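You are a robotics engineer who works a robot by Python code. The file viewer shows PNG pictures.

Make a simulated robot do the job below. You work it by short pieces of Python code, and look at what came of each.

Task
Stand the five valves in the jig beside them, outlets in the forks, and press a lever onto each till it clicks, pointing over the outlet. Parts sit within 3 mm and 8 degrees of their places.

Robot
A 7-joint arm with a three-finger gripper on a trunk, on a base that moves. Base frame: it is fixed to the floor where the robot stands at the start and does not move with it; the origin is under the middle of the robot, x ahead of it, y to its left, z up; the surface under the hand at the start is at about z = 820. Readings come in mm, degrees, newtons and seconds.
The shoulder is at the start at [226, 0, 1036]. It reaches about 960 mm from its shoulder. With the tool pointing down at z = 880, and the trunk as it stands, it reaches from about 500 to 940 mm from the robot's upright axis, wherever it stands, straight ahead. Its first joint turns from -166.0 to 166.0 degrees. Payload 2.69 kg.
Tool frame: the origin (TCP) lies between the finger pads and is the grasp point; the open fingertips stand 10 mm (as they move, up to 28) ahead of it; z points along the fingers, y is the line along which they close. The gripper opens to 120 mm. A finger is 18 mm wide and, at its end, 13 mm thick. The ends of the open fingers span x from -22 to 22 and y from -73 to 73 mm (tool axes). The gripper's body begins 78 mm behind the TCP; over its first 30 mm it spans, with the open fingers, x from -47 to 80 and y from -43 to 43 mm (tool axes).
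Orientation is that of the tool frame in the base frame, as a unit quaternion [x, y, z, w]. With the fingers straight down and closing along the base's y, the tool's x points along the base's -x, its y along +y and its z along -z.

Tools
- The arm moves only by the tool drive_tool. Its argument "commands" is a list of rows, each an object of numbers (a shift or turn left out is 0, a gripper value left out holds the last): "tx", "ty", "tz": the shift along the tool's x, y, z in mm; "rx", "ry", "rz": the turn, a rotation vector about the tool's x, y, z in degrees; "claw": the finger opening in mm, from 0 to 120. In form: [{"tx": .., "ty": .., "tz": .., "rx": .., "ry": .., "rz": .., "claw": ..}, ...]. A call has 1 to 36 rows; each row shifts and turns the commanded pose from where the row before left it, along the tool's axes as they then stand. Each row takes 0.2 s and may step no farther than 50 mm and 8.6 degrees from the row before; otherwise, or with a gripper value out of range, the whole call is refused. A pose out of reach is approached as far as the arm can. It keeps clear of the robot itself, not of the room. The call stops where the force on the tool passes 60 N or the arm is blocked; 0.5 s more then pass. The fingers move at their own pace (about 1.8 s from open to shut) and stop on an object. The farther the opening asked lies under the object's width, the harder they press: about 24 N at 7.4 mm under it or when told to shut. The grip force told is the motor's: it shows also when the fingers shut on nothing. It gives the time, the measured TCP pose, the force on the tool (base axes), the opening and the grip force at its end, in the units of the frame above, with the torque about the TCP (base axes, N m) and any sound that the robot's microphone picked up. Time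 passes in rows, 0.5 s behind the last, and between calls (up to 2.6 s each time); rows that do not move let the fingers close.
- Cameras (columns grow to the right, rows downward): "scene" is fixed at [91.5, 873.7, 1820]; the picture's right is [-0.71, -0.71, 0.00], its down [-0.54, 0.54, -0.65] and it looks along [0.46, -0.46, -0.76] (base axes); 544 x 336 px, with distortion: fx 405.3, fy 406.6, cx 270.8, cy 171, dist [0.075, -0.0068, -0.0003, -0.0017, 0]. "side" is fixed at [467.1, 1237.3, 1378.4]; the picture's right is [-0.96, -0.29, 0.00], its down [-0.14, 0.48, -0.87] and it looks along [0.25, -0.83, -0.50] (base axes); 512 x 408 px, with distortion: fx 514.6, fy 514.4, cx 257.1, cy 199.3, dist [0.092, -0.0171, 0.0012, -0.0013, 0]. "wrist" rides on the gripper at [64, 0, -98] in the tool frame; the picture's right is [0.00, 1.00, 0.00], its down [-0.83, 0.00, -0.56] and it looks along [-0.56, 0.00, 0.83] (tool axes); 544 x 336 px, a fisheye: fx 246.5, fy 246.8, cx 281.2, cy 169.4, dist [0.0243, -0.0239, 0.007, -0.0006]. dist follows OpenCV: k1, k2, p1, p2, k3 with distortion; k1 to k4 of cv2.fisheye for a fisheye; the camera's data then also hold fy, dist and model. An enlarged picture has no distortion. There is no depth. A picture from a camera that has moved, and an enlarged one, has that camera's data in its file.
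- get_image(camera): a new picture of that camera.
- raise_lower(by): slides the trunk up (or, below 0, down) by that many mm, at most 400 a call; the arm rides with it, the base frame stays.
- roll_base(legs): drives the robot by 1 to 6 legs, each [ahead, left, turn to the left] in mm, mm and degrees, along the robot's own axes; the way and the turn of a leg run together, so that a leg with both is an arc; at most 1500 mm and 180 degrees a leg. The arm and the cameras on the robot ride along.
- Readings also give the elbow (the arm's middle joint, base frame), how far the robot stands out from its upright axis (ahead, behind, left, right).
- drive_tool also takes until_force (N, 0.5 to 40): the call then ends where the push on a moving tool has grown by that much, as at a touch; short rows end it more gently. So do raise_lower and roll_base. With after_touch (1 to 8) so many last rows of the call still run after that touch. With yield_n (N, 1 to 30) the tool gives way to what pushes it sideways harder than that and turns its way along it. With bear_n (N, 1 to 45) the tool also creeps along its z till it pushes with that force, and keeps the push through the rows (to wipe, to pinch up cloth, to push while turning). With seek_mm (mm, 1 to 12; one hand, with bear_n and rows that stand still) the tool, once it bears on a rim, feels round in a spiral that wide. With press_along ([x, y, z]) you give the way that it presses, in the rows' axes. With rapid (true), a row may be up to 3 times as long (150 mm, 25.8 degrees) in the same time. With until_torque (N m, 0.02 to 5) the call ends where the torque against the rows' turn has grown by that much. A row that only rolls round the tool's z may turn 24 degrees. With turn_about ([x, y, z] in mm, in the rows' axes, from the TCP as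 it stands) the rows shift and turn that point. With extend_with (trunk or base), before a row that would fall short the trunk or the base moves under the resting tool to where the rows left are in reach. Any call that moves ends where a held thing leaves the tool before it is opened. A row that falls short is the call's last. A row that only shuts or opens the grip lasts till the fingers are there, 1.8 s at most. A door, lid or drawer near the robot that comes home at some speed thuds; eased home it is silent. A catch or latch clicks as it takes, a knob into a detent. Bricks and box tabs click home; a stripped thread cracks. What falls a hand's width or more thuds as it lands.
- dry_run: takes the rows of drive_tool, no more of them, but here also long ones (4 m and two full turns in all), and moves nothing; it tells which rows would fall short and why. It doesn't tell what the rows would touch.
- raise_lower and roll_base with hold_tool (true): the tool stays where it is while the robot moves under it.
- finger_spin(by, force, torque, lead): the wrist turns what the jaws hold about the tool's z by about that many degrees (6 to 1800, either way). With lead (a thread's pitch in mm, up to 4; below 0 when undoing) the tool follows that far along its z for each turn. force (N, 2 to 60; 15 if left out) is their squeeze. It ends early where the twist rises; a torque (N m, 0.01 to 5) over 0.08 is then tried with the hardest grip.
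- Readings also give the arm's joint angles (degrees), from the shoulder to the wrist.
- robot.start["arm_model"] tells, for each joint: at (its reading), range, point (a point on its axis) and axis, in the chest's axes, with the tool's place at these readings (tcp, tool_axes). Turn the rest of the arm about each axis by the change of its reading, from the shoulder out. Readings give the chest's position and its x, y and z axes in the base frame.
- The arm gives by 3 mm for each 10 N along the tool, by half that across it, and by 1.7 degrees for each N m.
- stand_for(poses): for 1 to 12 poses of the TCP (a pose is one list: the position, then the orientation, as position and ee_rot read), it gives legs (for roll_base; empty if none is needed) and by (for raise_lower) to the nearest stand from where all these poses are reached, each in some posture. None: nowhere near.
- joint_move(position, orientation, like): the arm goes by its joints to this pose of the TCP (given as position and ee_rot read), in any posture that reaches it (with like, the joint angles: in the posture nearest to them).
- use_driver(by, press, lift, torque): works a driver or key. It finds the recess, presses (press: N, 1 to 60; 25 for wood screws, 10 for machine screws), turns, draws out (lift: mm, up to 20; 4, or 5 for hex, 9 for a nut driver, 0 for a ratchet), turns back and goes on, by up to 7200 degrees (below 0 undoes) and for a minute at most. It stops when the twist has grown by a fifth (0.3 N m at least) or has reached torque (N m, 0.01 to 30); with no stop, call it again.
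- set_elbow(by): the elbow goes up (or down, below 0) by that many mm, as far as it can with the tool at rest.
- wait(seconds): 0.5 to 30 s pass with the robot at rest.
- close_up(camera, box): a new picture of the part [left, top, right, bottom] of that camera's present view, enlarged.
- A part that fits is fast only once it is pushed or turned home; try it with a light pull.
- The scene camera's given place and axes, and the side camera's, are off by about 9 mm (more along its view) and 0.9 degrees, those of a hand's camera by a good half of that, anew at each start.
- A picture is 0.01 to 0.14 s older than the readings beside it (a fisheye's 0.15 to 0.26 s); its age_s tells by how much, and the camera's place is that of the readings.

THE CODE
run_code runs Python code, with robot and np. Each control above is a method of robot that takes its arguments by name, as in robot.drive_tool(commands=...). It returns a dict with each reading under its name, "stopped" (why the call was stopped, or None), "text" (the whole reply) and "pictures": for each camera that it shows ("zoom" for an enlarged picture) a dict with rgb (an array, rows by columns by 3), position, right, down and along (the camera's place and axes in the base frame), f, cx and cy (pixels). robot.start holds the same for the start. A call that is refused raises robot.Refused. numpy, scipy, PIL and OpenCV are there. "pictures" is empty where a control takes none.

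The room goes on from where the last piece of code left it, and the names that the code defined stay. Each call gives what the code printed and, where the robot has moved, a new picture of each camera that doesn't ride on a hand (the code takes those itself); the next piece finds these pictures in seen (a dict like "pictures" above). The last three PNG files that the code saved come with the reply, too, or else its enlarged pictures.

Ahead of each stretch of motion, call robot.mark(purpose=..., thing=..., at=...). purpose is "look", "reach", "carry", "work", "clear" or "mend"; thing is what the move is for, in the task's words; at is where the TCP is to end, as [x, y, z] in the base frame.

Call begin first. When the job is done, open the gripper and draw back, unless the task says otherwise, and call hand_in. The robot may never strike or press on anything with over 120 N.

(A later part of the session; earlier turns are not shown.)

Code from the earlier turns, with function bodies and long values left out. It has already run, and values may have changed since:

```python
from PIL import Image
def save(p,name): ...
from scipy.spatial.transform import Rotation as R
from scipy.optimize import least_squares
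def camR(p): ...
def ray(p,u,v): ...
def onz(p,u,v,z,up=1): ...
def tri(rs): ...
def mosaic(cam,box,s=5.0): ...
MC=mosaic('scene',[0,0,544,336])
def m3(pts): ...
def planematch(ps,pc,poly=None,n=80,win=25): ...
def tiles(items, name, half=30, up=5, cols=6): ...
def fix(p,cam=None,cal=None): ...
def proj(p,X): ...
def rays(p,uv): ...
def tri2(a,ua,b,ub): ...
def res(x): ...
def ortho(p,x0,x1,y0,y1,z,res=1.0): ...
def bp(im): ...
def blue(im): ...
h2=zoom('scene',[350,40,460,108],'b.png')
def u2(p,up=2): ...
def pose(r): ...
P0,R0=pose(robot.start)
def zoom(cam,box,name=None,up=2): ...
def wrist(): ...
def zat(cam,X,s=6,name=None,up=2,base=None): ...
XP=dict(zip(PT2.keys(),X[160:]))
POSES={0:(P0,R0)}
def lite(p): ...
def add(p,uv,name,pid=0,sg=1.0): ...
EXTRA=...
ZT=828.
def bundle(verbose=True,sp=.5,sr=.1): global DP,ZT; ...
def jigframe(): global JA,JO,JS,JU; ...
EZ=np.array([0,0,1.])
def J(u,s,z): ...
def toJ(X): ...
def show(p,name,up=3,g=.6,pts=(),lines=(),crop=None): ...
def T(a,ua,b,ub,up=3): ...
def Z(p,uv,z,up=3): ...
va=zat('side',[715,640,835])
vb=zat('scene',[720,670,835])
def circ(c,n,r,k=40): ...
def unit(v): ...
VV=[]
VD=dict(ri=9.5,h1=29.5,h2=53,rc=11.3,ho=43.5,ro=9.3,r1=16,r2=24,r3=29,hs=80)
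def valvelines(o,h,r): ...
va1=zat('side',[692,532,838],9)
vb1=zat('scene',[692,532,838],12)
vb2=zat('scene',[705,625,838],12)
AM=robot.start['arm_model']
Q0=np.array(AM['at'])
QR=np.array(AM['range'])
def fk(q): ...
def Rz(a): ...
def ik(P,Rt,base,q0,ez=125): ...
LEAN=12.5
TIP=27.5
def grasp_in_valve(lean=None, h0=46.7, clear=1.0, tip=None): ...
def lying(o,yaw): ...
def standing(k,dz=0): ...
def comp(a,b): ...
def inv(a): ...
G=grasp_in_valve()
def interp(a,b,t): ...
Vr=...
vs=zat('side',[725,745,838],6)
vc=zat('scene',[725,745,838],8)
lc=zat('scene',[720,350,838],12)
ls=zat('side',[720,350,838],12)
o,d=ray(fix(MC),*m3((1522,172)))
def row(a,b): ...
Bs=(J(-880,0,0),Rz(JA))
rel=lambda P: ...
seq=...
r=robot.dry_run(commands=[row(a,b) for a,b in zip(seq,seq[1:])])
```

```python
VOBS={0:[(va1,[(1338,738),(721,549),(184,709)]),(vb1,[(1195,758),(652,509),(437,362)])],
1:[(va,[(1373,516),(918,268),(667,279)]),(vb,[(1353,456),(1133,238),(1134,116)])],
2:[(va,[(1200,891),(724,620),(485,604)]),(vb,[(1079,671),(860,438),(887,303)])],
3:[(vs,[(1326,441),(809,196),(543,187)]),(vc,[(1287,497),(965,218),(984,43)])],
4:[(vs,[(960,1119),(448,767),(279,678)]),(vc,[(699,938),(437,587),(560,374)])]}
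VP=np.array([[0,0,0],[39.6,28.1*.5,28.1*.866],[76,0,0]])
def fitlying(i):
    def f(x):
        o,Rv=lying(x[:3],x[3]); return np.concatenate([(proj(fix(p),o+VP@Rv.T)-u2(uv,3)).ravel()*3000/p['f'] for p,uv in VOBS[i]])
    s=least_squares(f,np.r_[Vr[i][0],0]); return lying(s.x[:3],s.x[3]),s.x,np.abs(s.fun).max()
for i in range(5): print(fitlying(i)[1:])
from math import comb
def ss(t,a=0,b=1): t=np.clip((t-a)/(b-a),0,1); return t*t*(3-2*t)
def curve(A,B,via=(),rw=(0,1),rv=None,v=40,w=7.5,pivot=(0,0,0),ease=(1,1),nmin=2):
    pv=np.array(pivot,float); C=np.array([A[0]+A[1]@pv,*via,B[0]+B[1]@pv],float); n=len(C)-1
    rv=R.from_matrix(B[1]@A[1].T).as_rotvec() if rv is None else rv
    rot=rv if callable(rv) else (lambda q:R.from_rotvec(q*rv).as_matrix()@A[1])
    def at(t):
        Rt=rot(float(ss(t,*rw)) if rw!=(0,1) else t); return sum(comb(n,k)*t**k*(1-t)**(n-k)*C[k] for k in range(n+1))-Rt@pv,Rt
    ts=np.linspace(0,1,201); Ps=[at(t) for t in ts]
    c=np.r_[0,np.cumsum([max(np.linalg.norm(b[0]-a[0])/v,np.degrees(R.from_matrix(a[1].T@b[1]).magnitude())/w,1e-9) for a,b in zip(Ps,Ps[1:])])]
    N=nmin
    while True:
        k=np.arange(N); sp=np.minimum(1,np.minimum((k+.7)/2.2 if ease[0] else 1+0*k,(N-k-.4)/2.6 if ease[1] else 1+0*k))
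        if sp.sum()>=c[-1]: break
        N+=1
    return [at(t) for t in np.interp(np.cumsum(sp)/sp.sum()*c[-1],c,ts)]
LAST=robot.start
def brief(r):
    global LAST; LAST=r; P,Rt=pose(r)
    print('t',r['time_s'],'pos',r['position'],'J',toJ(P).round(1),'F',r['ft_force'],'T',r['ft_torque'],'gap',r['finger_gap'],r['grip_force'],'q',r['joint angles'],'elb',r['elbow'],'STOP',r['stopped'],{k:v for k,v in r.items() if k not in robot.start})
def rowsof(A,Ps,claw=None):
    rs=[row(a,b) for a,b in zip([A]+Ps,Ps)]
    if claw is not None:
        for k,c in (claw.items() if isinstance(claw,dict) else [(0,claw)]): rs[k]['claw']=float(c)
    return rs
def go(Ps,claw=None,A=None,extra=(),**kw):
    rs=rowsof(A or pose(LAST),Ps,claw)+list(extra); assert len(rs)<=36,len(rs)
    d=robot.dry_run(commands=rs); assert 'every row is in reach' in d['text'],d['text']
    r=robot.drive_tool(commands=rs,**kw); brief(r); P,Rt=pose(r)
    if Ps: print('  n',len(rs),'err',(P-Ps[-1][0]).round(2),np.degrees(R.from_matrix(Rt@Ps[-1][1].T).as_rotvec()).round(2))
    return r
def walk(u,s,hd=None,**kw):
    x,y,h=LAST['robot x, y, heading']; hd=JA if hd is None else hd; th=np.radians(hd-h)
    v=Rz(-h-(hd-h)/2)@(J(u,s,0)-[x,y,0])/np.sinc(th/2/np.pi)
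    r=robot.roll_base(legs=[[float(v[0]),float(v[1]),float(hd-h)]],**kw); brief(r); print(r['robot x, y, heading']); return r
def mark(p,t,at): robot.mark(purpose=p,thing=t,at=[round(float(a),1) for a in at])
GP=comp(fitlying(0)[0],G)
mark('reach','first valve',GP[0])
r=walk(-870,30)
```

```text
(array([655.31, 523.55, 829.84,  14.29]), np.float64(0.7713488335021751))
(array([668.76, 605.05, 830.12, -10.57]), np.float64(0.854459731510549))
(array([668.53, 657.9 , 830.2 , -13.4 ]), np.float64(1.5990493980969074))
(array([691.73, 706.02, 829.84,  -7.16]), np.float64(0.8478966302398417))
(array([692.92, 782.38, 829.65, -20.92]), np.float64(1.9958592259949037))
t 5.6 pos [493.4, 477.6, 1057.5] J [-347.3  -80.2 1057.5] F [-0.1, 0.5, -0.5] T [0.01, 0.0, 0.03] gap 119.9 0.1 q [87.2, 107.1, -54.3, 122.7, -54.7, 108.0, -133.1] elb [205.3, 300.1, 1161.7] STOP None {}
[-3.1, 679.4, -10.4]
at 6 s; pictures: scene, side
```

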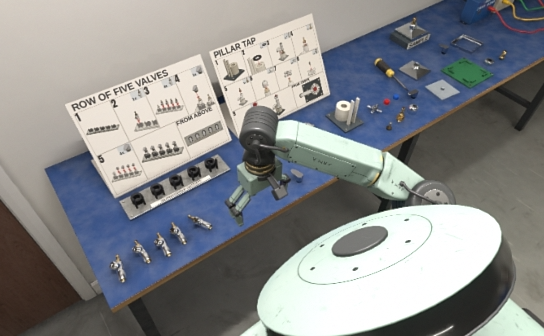

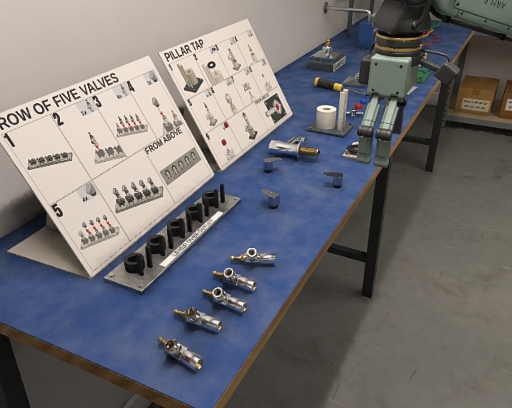

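```python
POSES[1]=pose(LAST); P1,R1=POSES[1]; print(LAST['ee_rot'])
ha=zat('side',P1+R1@[0,45,-80],3.3); hb=zat('scene',P1+R1@[0,45,-80],3.3)
pts=[P1+R1@XP[k] for k in XP if k[:2]=='h_']
show(ha,'a.png',3,.8,pts=pts); show(hb,'b.png',3,.8,pts=pts)
w1=wrist()
def wtiles(names,w,name='c.png',s=8,half=60,up=3):
    WZ={k:zat('wrist',XP[k],s,base=w) for k in names}
    ctr={k:proj(fix(p),XP[k])[0] for k,p in WZ.items()}
    tiles([(p['rgb'],*ctr[k],k) for k,p in WZ.items()],name,half,up,4); return WZ,ctr
WZ,ctr=wtiles(['scBL','scFL','scFR','pFL','pFR','pil','red','blue'],w1)
```

```text
[0.088, 0.996, 0.0, 0.0]
at 6 s; pictures: a.png, b.png, c.png
```

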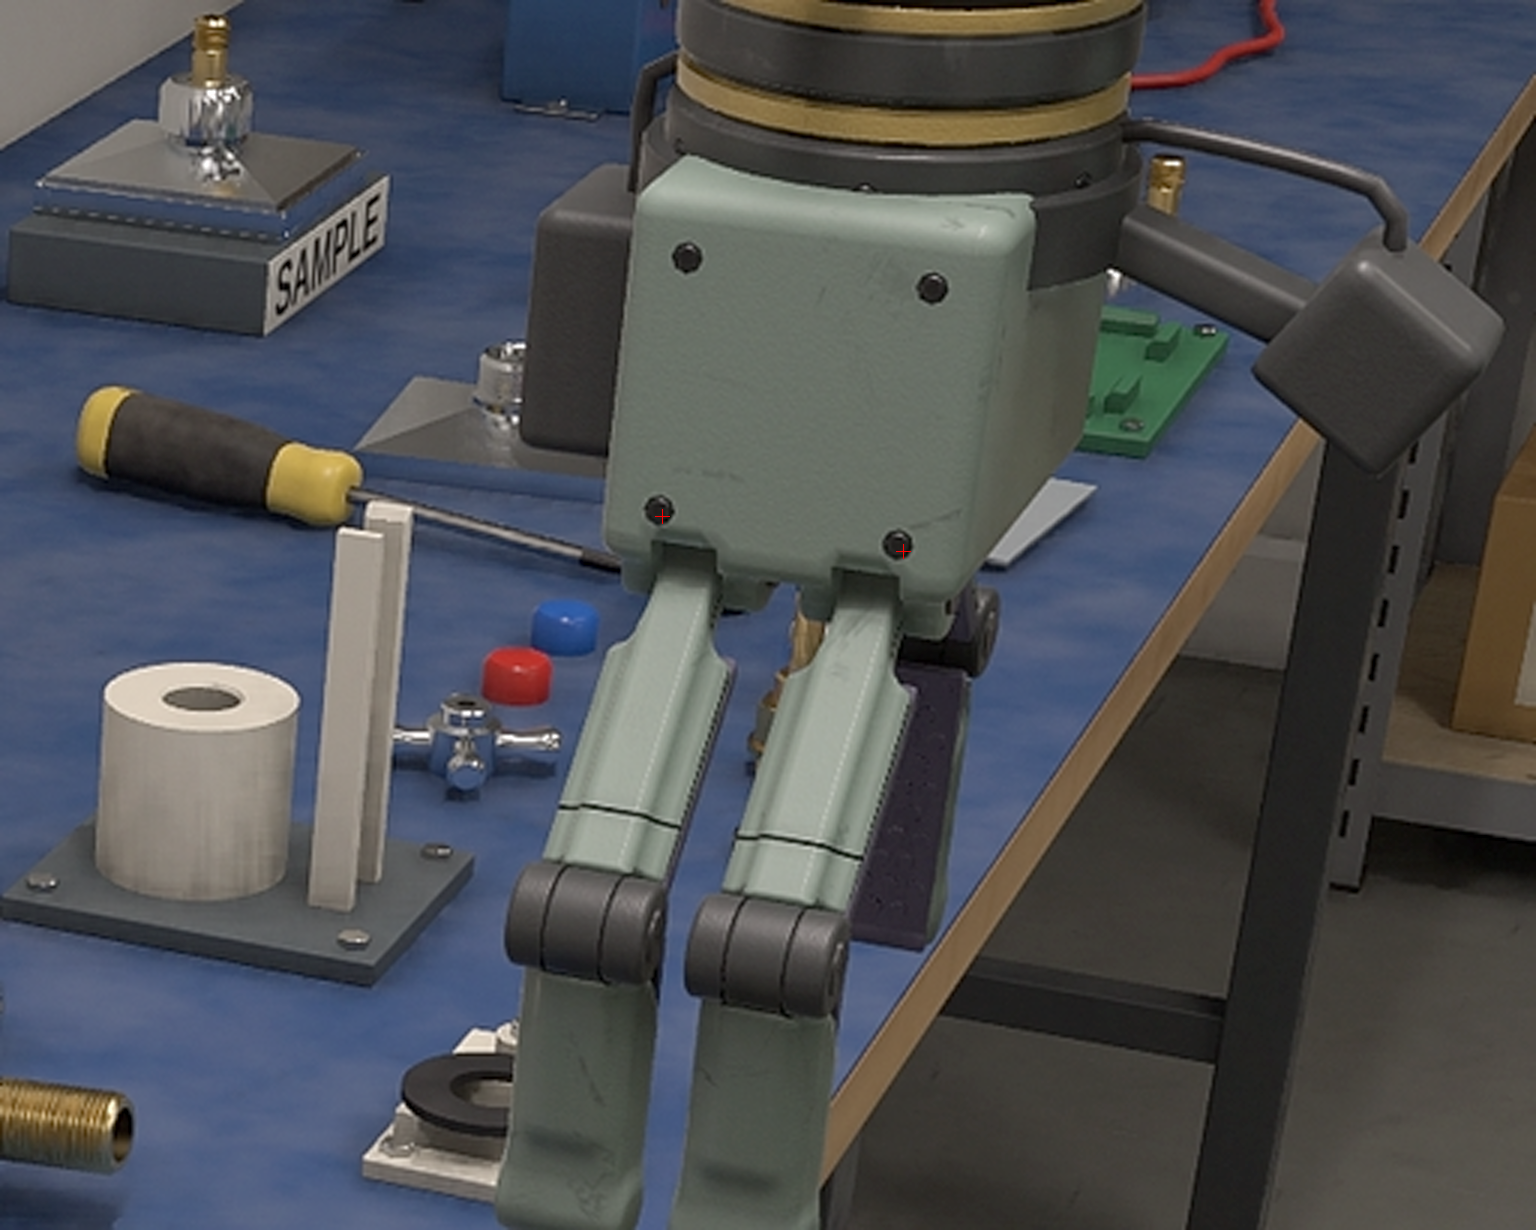

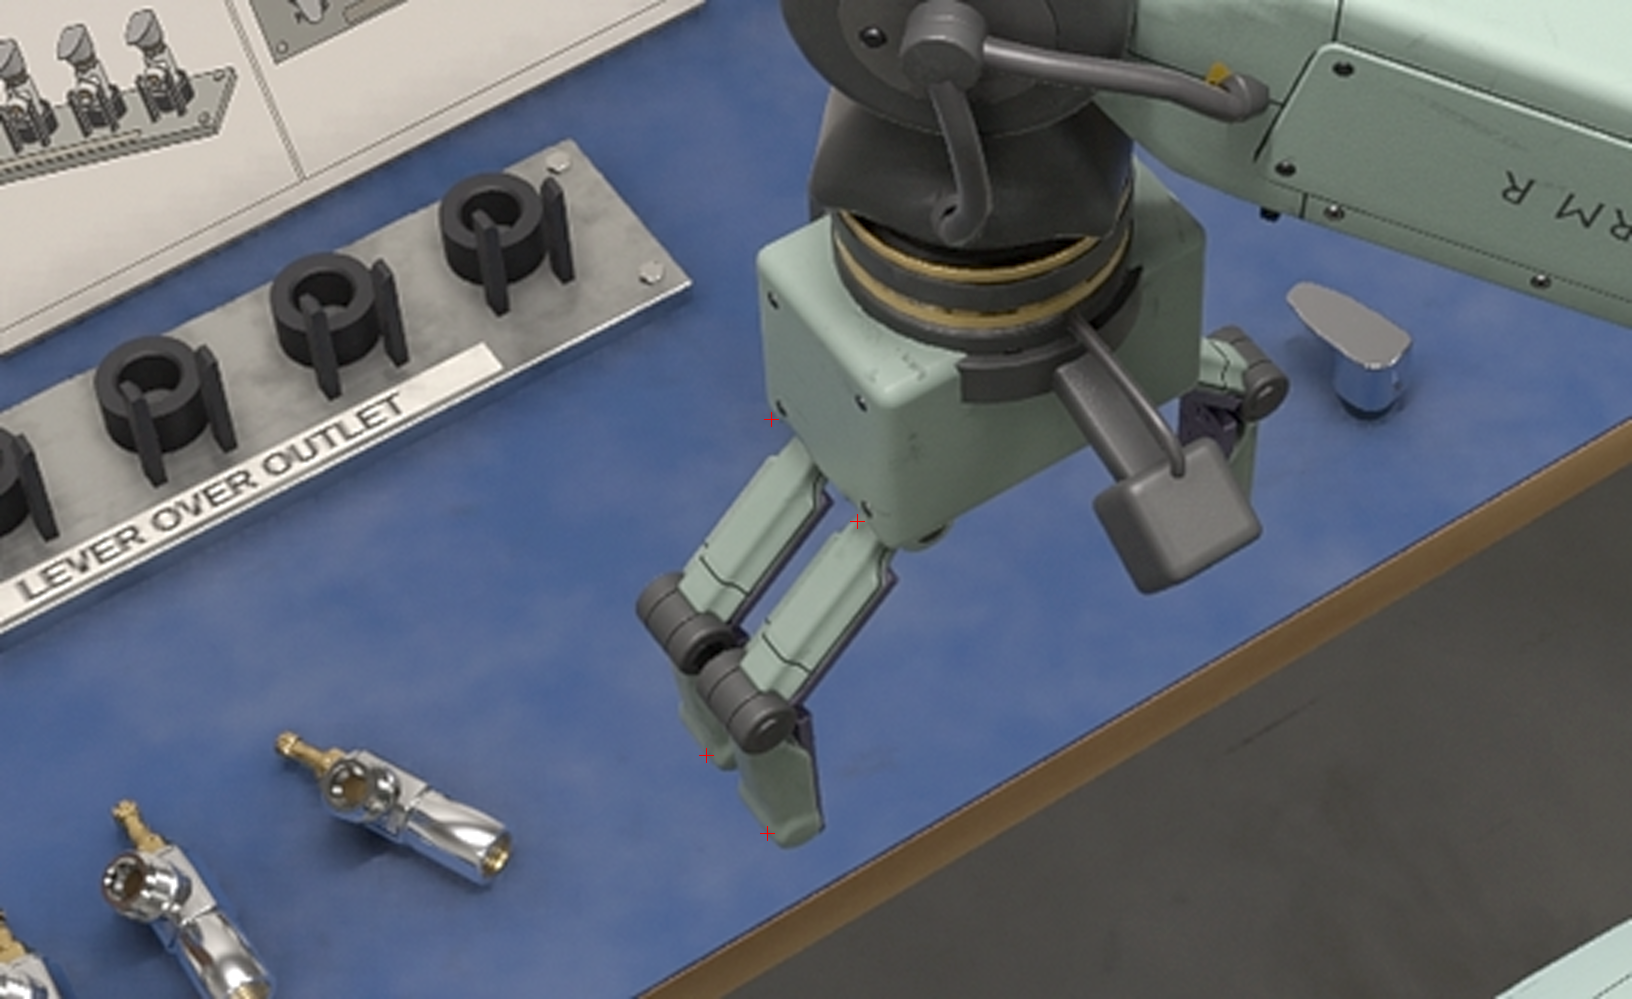

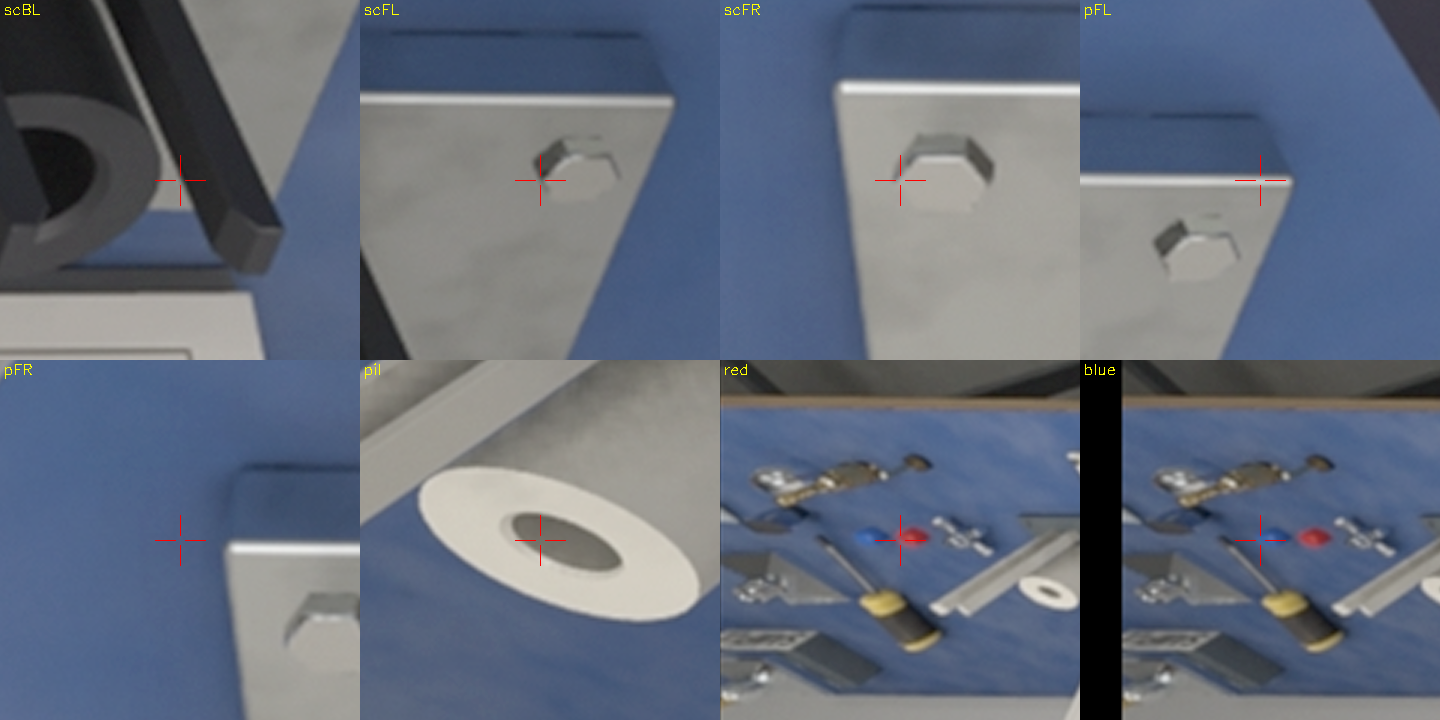

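```python
XP['h_s3']=np.array([-17,45,-130.]);XP['h_s4']=np.array([17,45,-130.])
for k,a,b in [('h_s1',(659,510),(780,408)),('h_s2',(898,545),(867,509)),('h_s3',(687,257),(772,299)),('h_s4',(932,287),(861,403))]: add(ha,u2(a,3),k,1,.5); add(hb,u2(b,3),k,1,.5)
add(h2,u2((393,122)),'h_s3',0,.7); add(h2,u2((497,172)),'h_s4',0,.7)
for k,o in {'scFL':(42,-3),'scFR':(44,3),'pFL':(34,-1),'pFR':(45,6),'pil':(20,5)}.items(): add(WZ[k],ctr[k]+np.array(o)/3,k,1,1.)
EXTRA.append(lambda X,zt:[(X['h_s3'][0]+X['h_s4'][0])/.3,(X['h_s3'][1]-X['h_s4'][1])/.3,(X['h_s3'][2]-X['h_s4'][2])/.3,(X['h_s3'][1]-X['h_s1'][1])/.3])
bundle(sp=.7,sr=.15); jigframe(); print(JO,JA,DP,{k:v for k,v in XP.items() if k[0]=='h'})
for i in range(5): print(fitlying(i)[1:])
# hand box and camera corners in the tool frame, from the side picture
def onplane(p,uv,P,n,up=3):
    q=fix(p); d=rays(q,u2(uv,up)); return q['position']+d*(((P-q['position'])@n)/(d@n))[:,None]
print((onplane(ha,[(520,440),(540,215)],P1+R1@[0,20,0],R1[:,1])-P1)@R1,(onplane(ha,[(1378,476),(1252,370),(1485,365)],P1+R1@[0,15,0],R1[:,1])-P1)@R1)
```

```text
cost 27.53984480175946 {'side': array([-4.16, -1.59, -9.33, -0.3 , -0.11,  0.23]), 'scene': array([ 3.96, -6.41, -5.95, -0.05,  0.84,  0.03]), 'wrist': array([-0.74,  0.34, -7.86, -0.02, -0.04, -0.32])} 
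ZT 818.9677466053178 1.4942374769003441 wrist sd [1.76 1.75 1.25 0.22 0.12 0.13] scFL [849.72 660.03 831.83] [1.11 1.86 1.56]
[850.69 496.82   0.  ] -10.336876010453553 {0: array([-0.06,  0.22,  0.06, -0.05, -0.02,  0.13]), 1: array([ 0.02, -0.19, -0.15,  0.02,  0.09, -0.06])} {'h_s1': array([-17.12,  44.94, -92.31]), 'h_s2': array([ 17.06,  44.91, -92.22]), 'h_tA': array([-12.98,  71.82,   9.68]), 'h_tB': array([13.23, 71.79, 10.18]), 'h_s3': array([ -17.11,   44.94, -128.49]), 'h_s4': array([  17.07,   44.97, -128.44])}
(array([655.69, 526.59, 828.89,  14.35]), np.float64(1.3928549294905341))
(array([669.15, 608.43, 829.17, -10.49]), np.float64(1.2199248633518422))
(array([668.88, 661.55, 829.24, -13.32]), np.float64(2.0346015693000266))
(array([692.17, 709.96, 828.88,  -7.08]), np.float64(0.9805348593009542))
(array([693.3 , 786.69, 828.68, -20.86]), np.float64(1.745800275972395))
[[ -45.36   20.    -91.4 ]
 [ -45.62   20.   -124.77]] [[  75.12   15.   -101.56]
 [  56.03   15.   -114.  ]
 [  86.28   15.   -118.69]]
at 6 s; pictures: none, as the robot has not moved
```

```python
def sh(P,t=(0,0,0),w=(0,0,0)): return P[0]+P[1]@np.array(t,float)+np.array(w,float),P[1]
GP=comp(fitlying(0)[0],G); PRE=sh(GP,(0,0,-45))
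mark('reach','first valve',GP[0])
A=pose(LAST)
Ps=curve(A,PRE,via=[sh(GP,(0,0,-150))[0]],w=8.3); print(len(Ps),np.degrees(R.from_matrix(PRE[1]@A[1].T).as_rotvec()))
r=go(Ps,claw={6:36})
POSES[2]=pose(LAST); P1,R1=POSES[2]
ha=zat('side',P1+R1@[0,-30,-45],3.3); hb=zat('scene',P1+R1@[0,-30,-45],4)
pts=[P1+R1@(XP[k]*[1,-1,1]) for k in XP if k[:3]=='h_s']
show(ha,'a.png',3,.8,pts=pts); show(hb,'b.png',3,.8,pts=pts)
w1=wrist(); show(w1,'c.png',2,.8);
```

```text
21 [ -17.33   -0.64 -154.74]
t 10.1 pos [724.9, 542.3, 894.3] J [-131.9   22.2  894.3] F [0.7, -0.9, -0.6] T [-0.01, 0.0, -0.01] gap 36.3 0.0 q [42.7, 111.4, -99.3, 88.6, -64.3, 93.5, 17.9] elb [451.0, 388.4, 1164.9] STOP None {"joints allow a turn about the tool's z of": [160.0, -190.0]}
  n 21 err [ 0.74 -1.8  -1.13] [ 0.22 -0.33 -0.04]
at 10 s; pictures: scene, side, a.png, b.png, c.png
```

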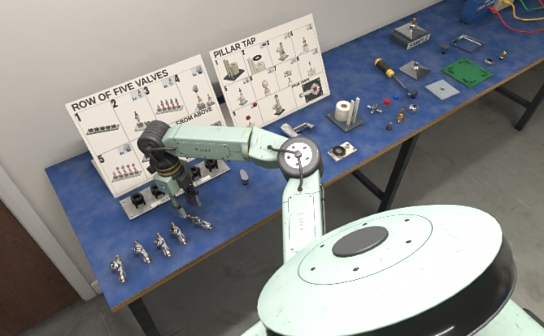

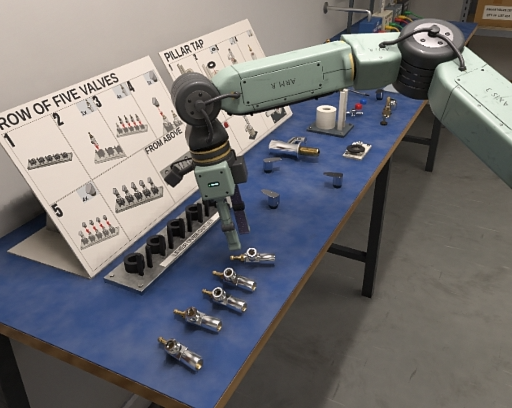

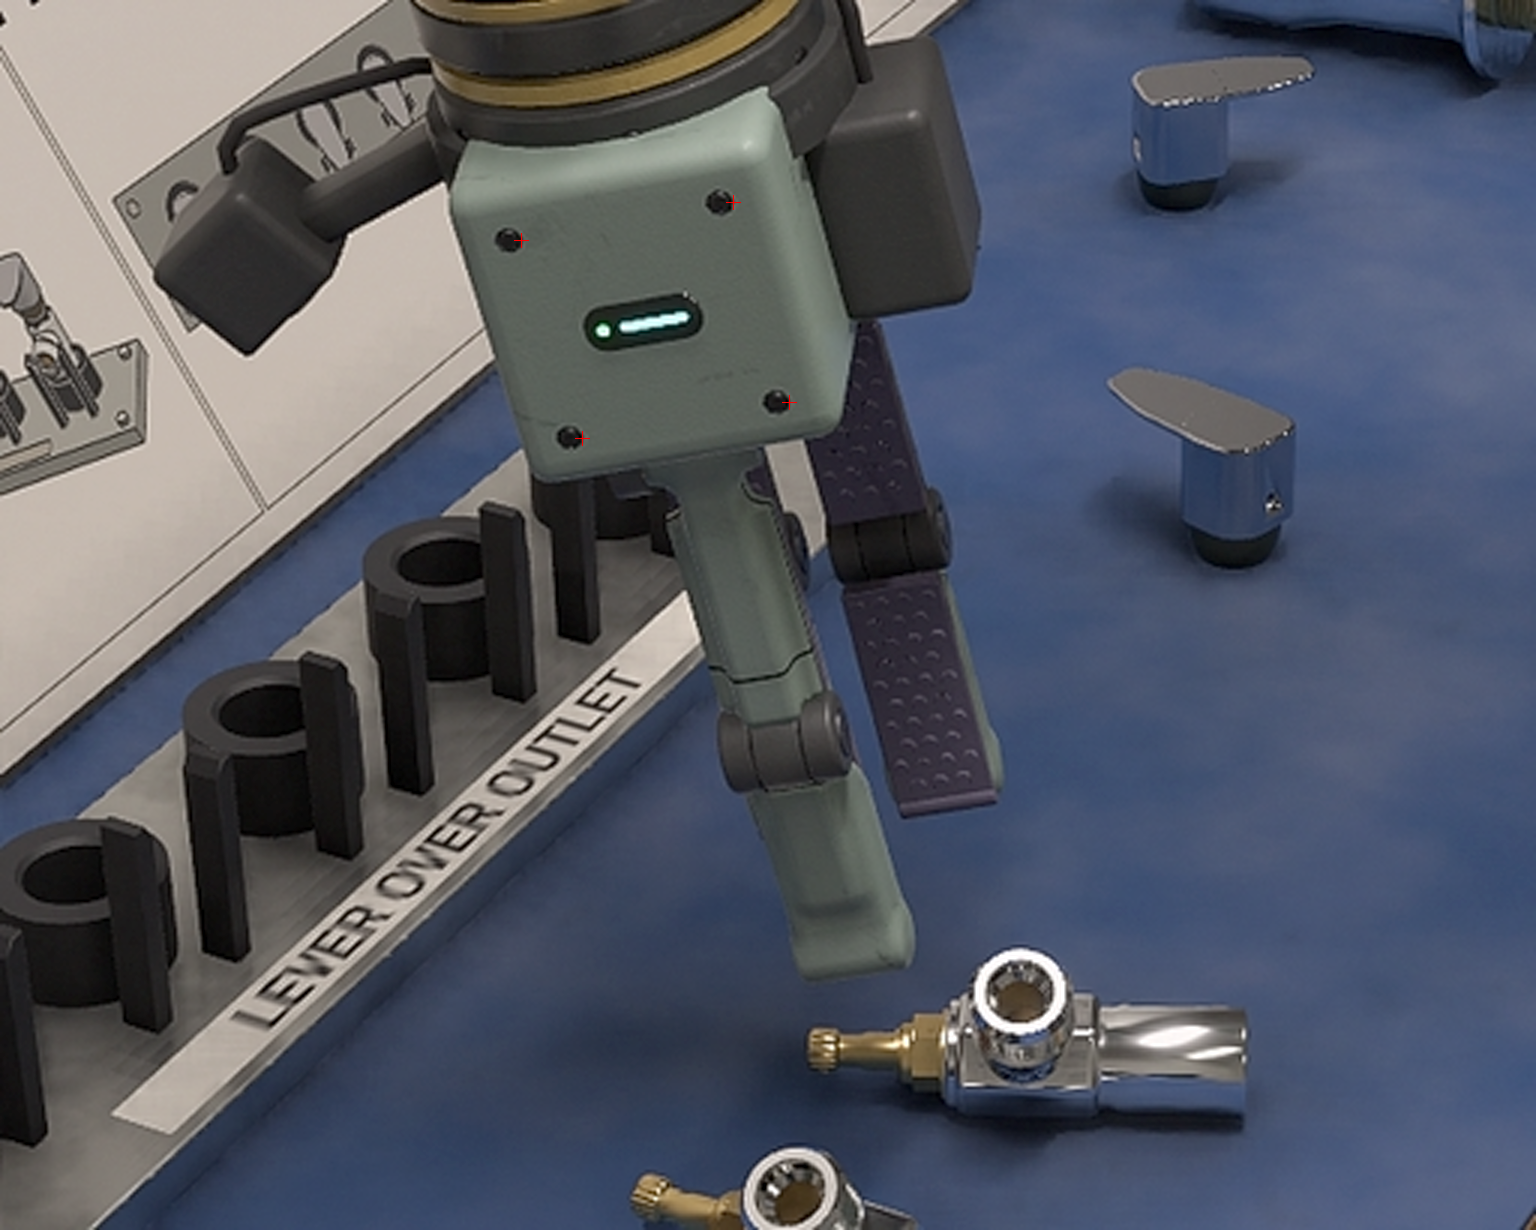

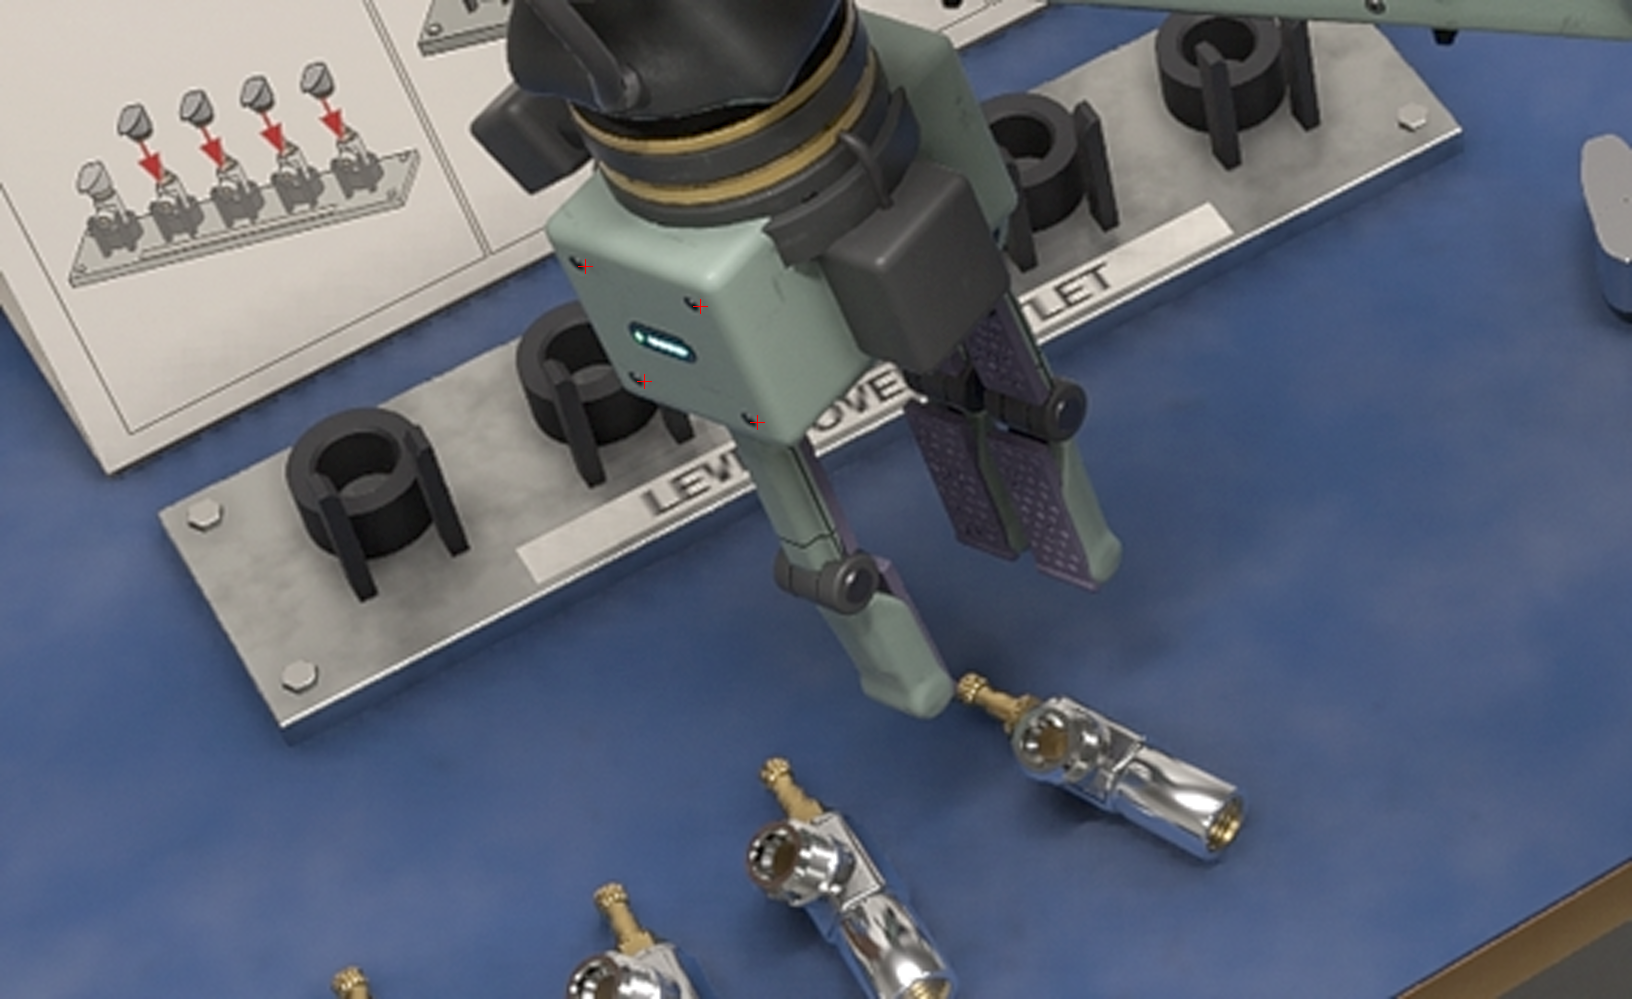

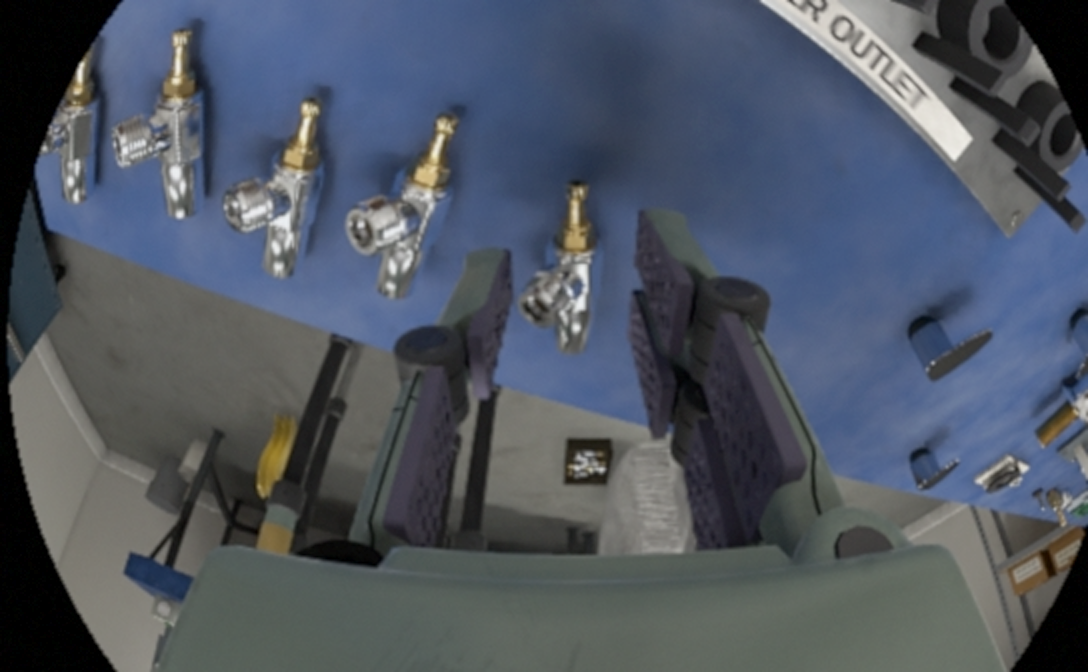

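```python
for i in range(1,5): XP['h_n%d'%i]=XP['h_s%d'%i]*[1,-1,1]
XP['h_led']=np.array([7.,-45,-110])
for k,a,b in [('h_n1',(777,402),(750,418)),('h_n2',(570,437),(637,377)),('h_n3',(720,203),(693,303)),('h_n4',(508,240),(577,263)),('h_led',(603,330),(639,336))]: add(ha,u2(a,3),k,2,.5); add(hb,u2(b,3),k,2,.6)
ta=zat('side',P1+R1@[0,0,25],9); tb=zat('scene',P1+R1@[0,0,25],10)
show(ta,'a.png',3,.6); show(tb,'b.png',3,.6)
tw=zat('wrist',P1+R1@[5,0,28],4.2,base=w1); show(tw,'c.png',3,.6);
```

```text
at 10 s; pictures: a.png, b.png, c.png
```

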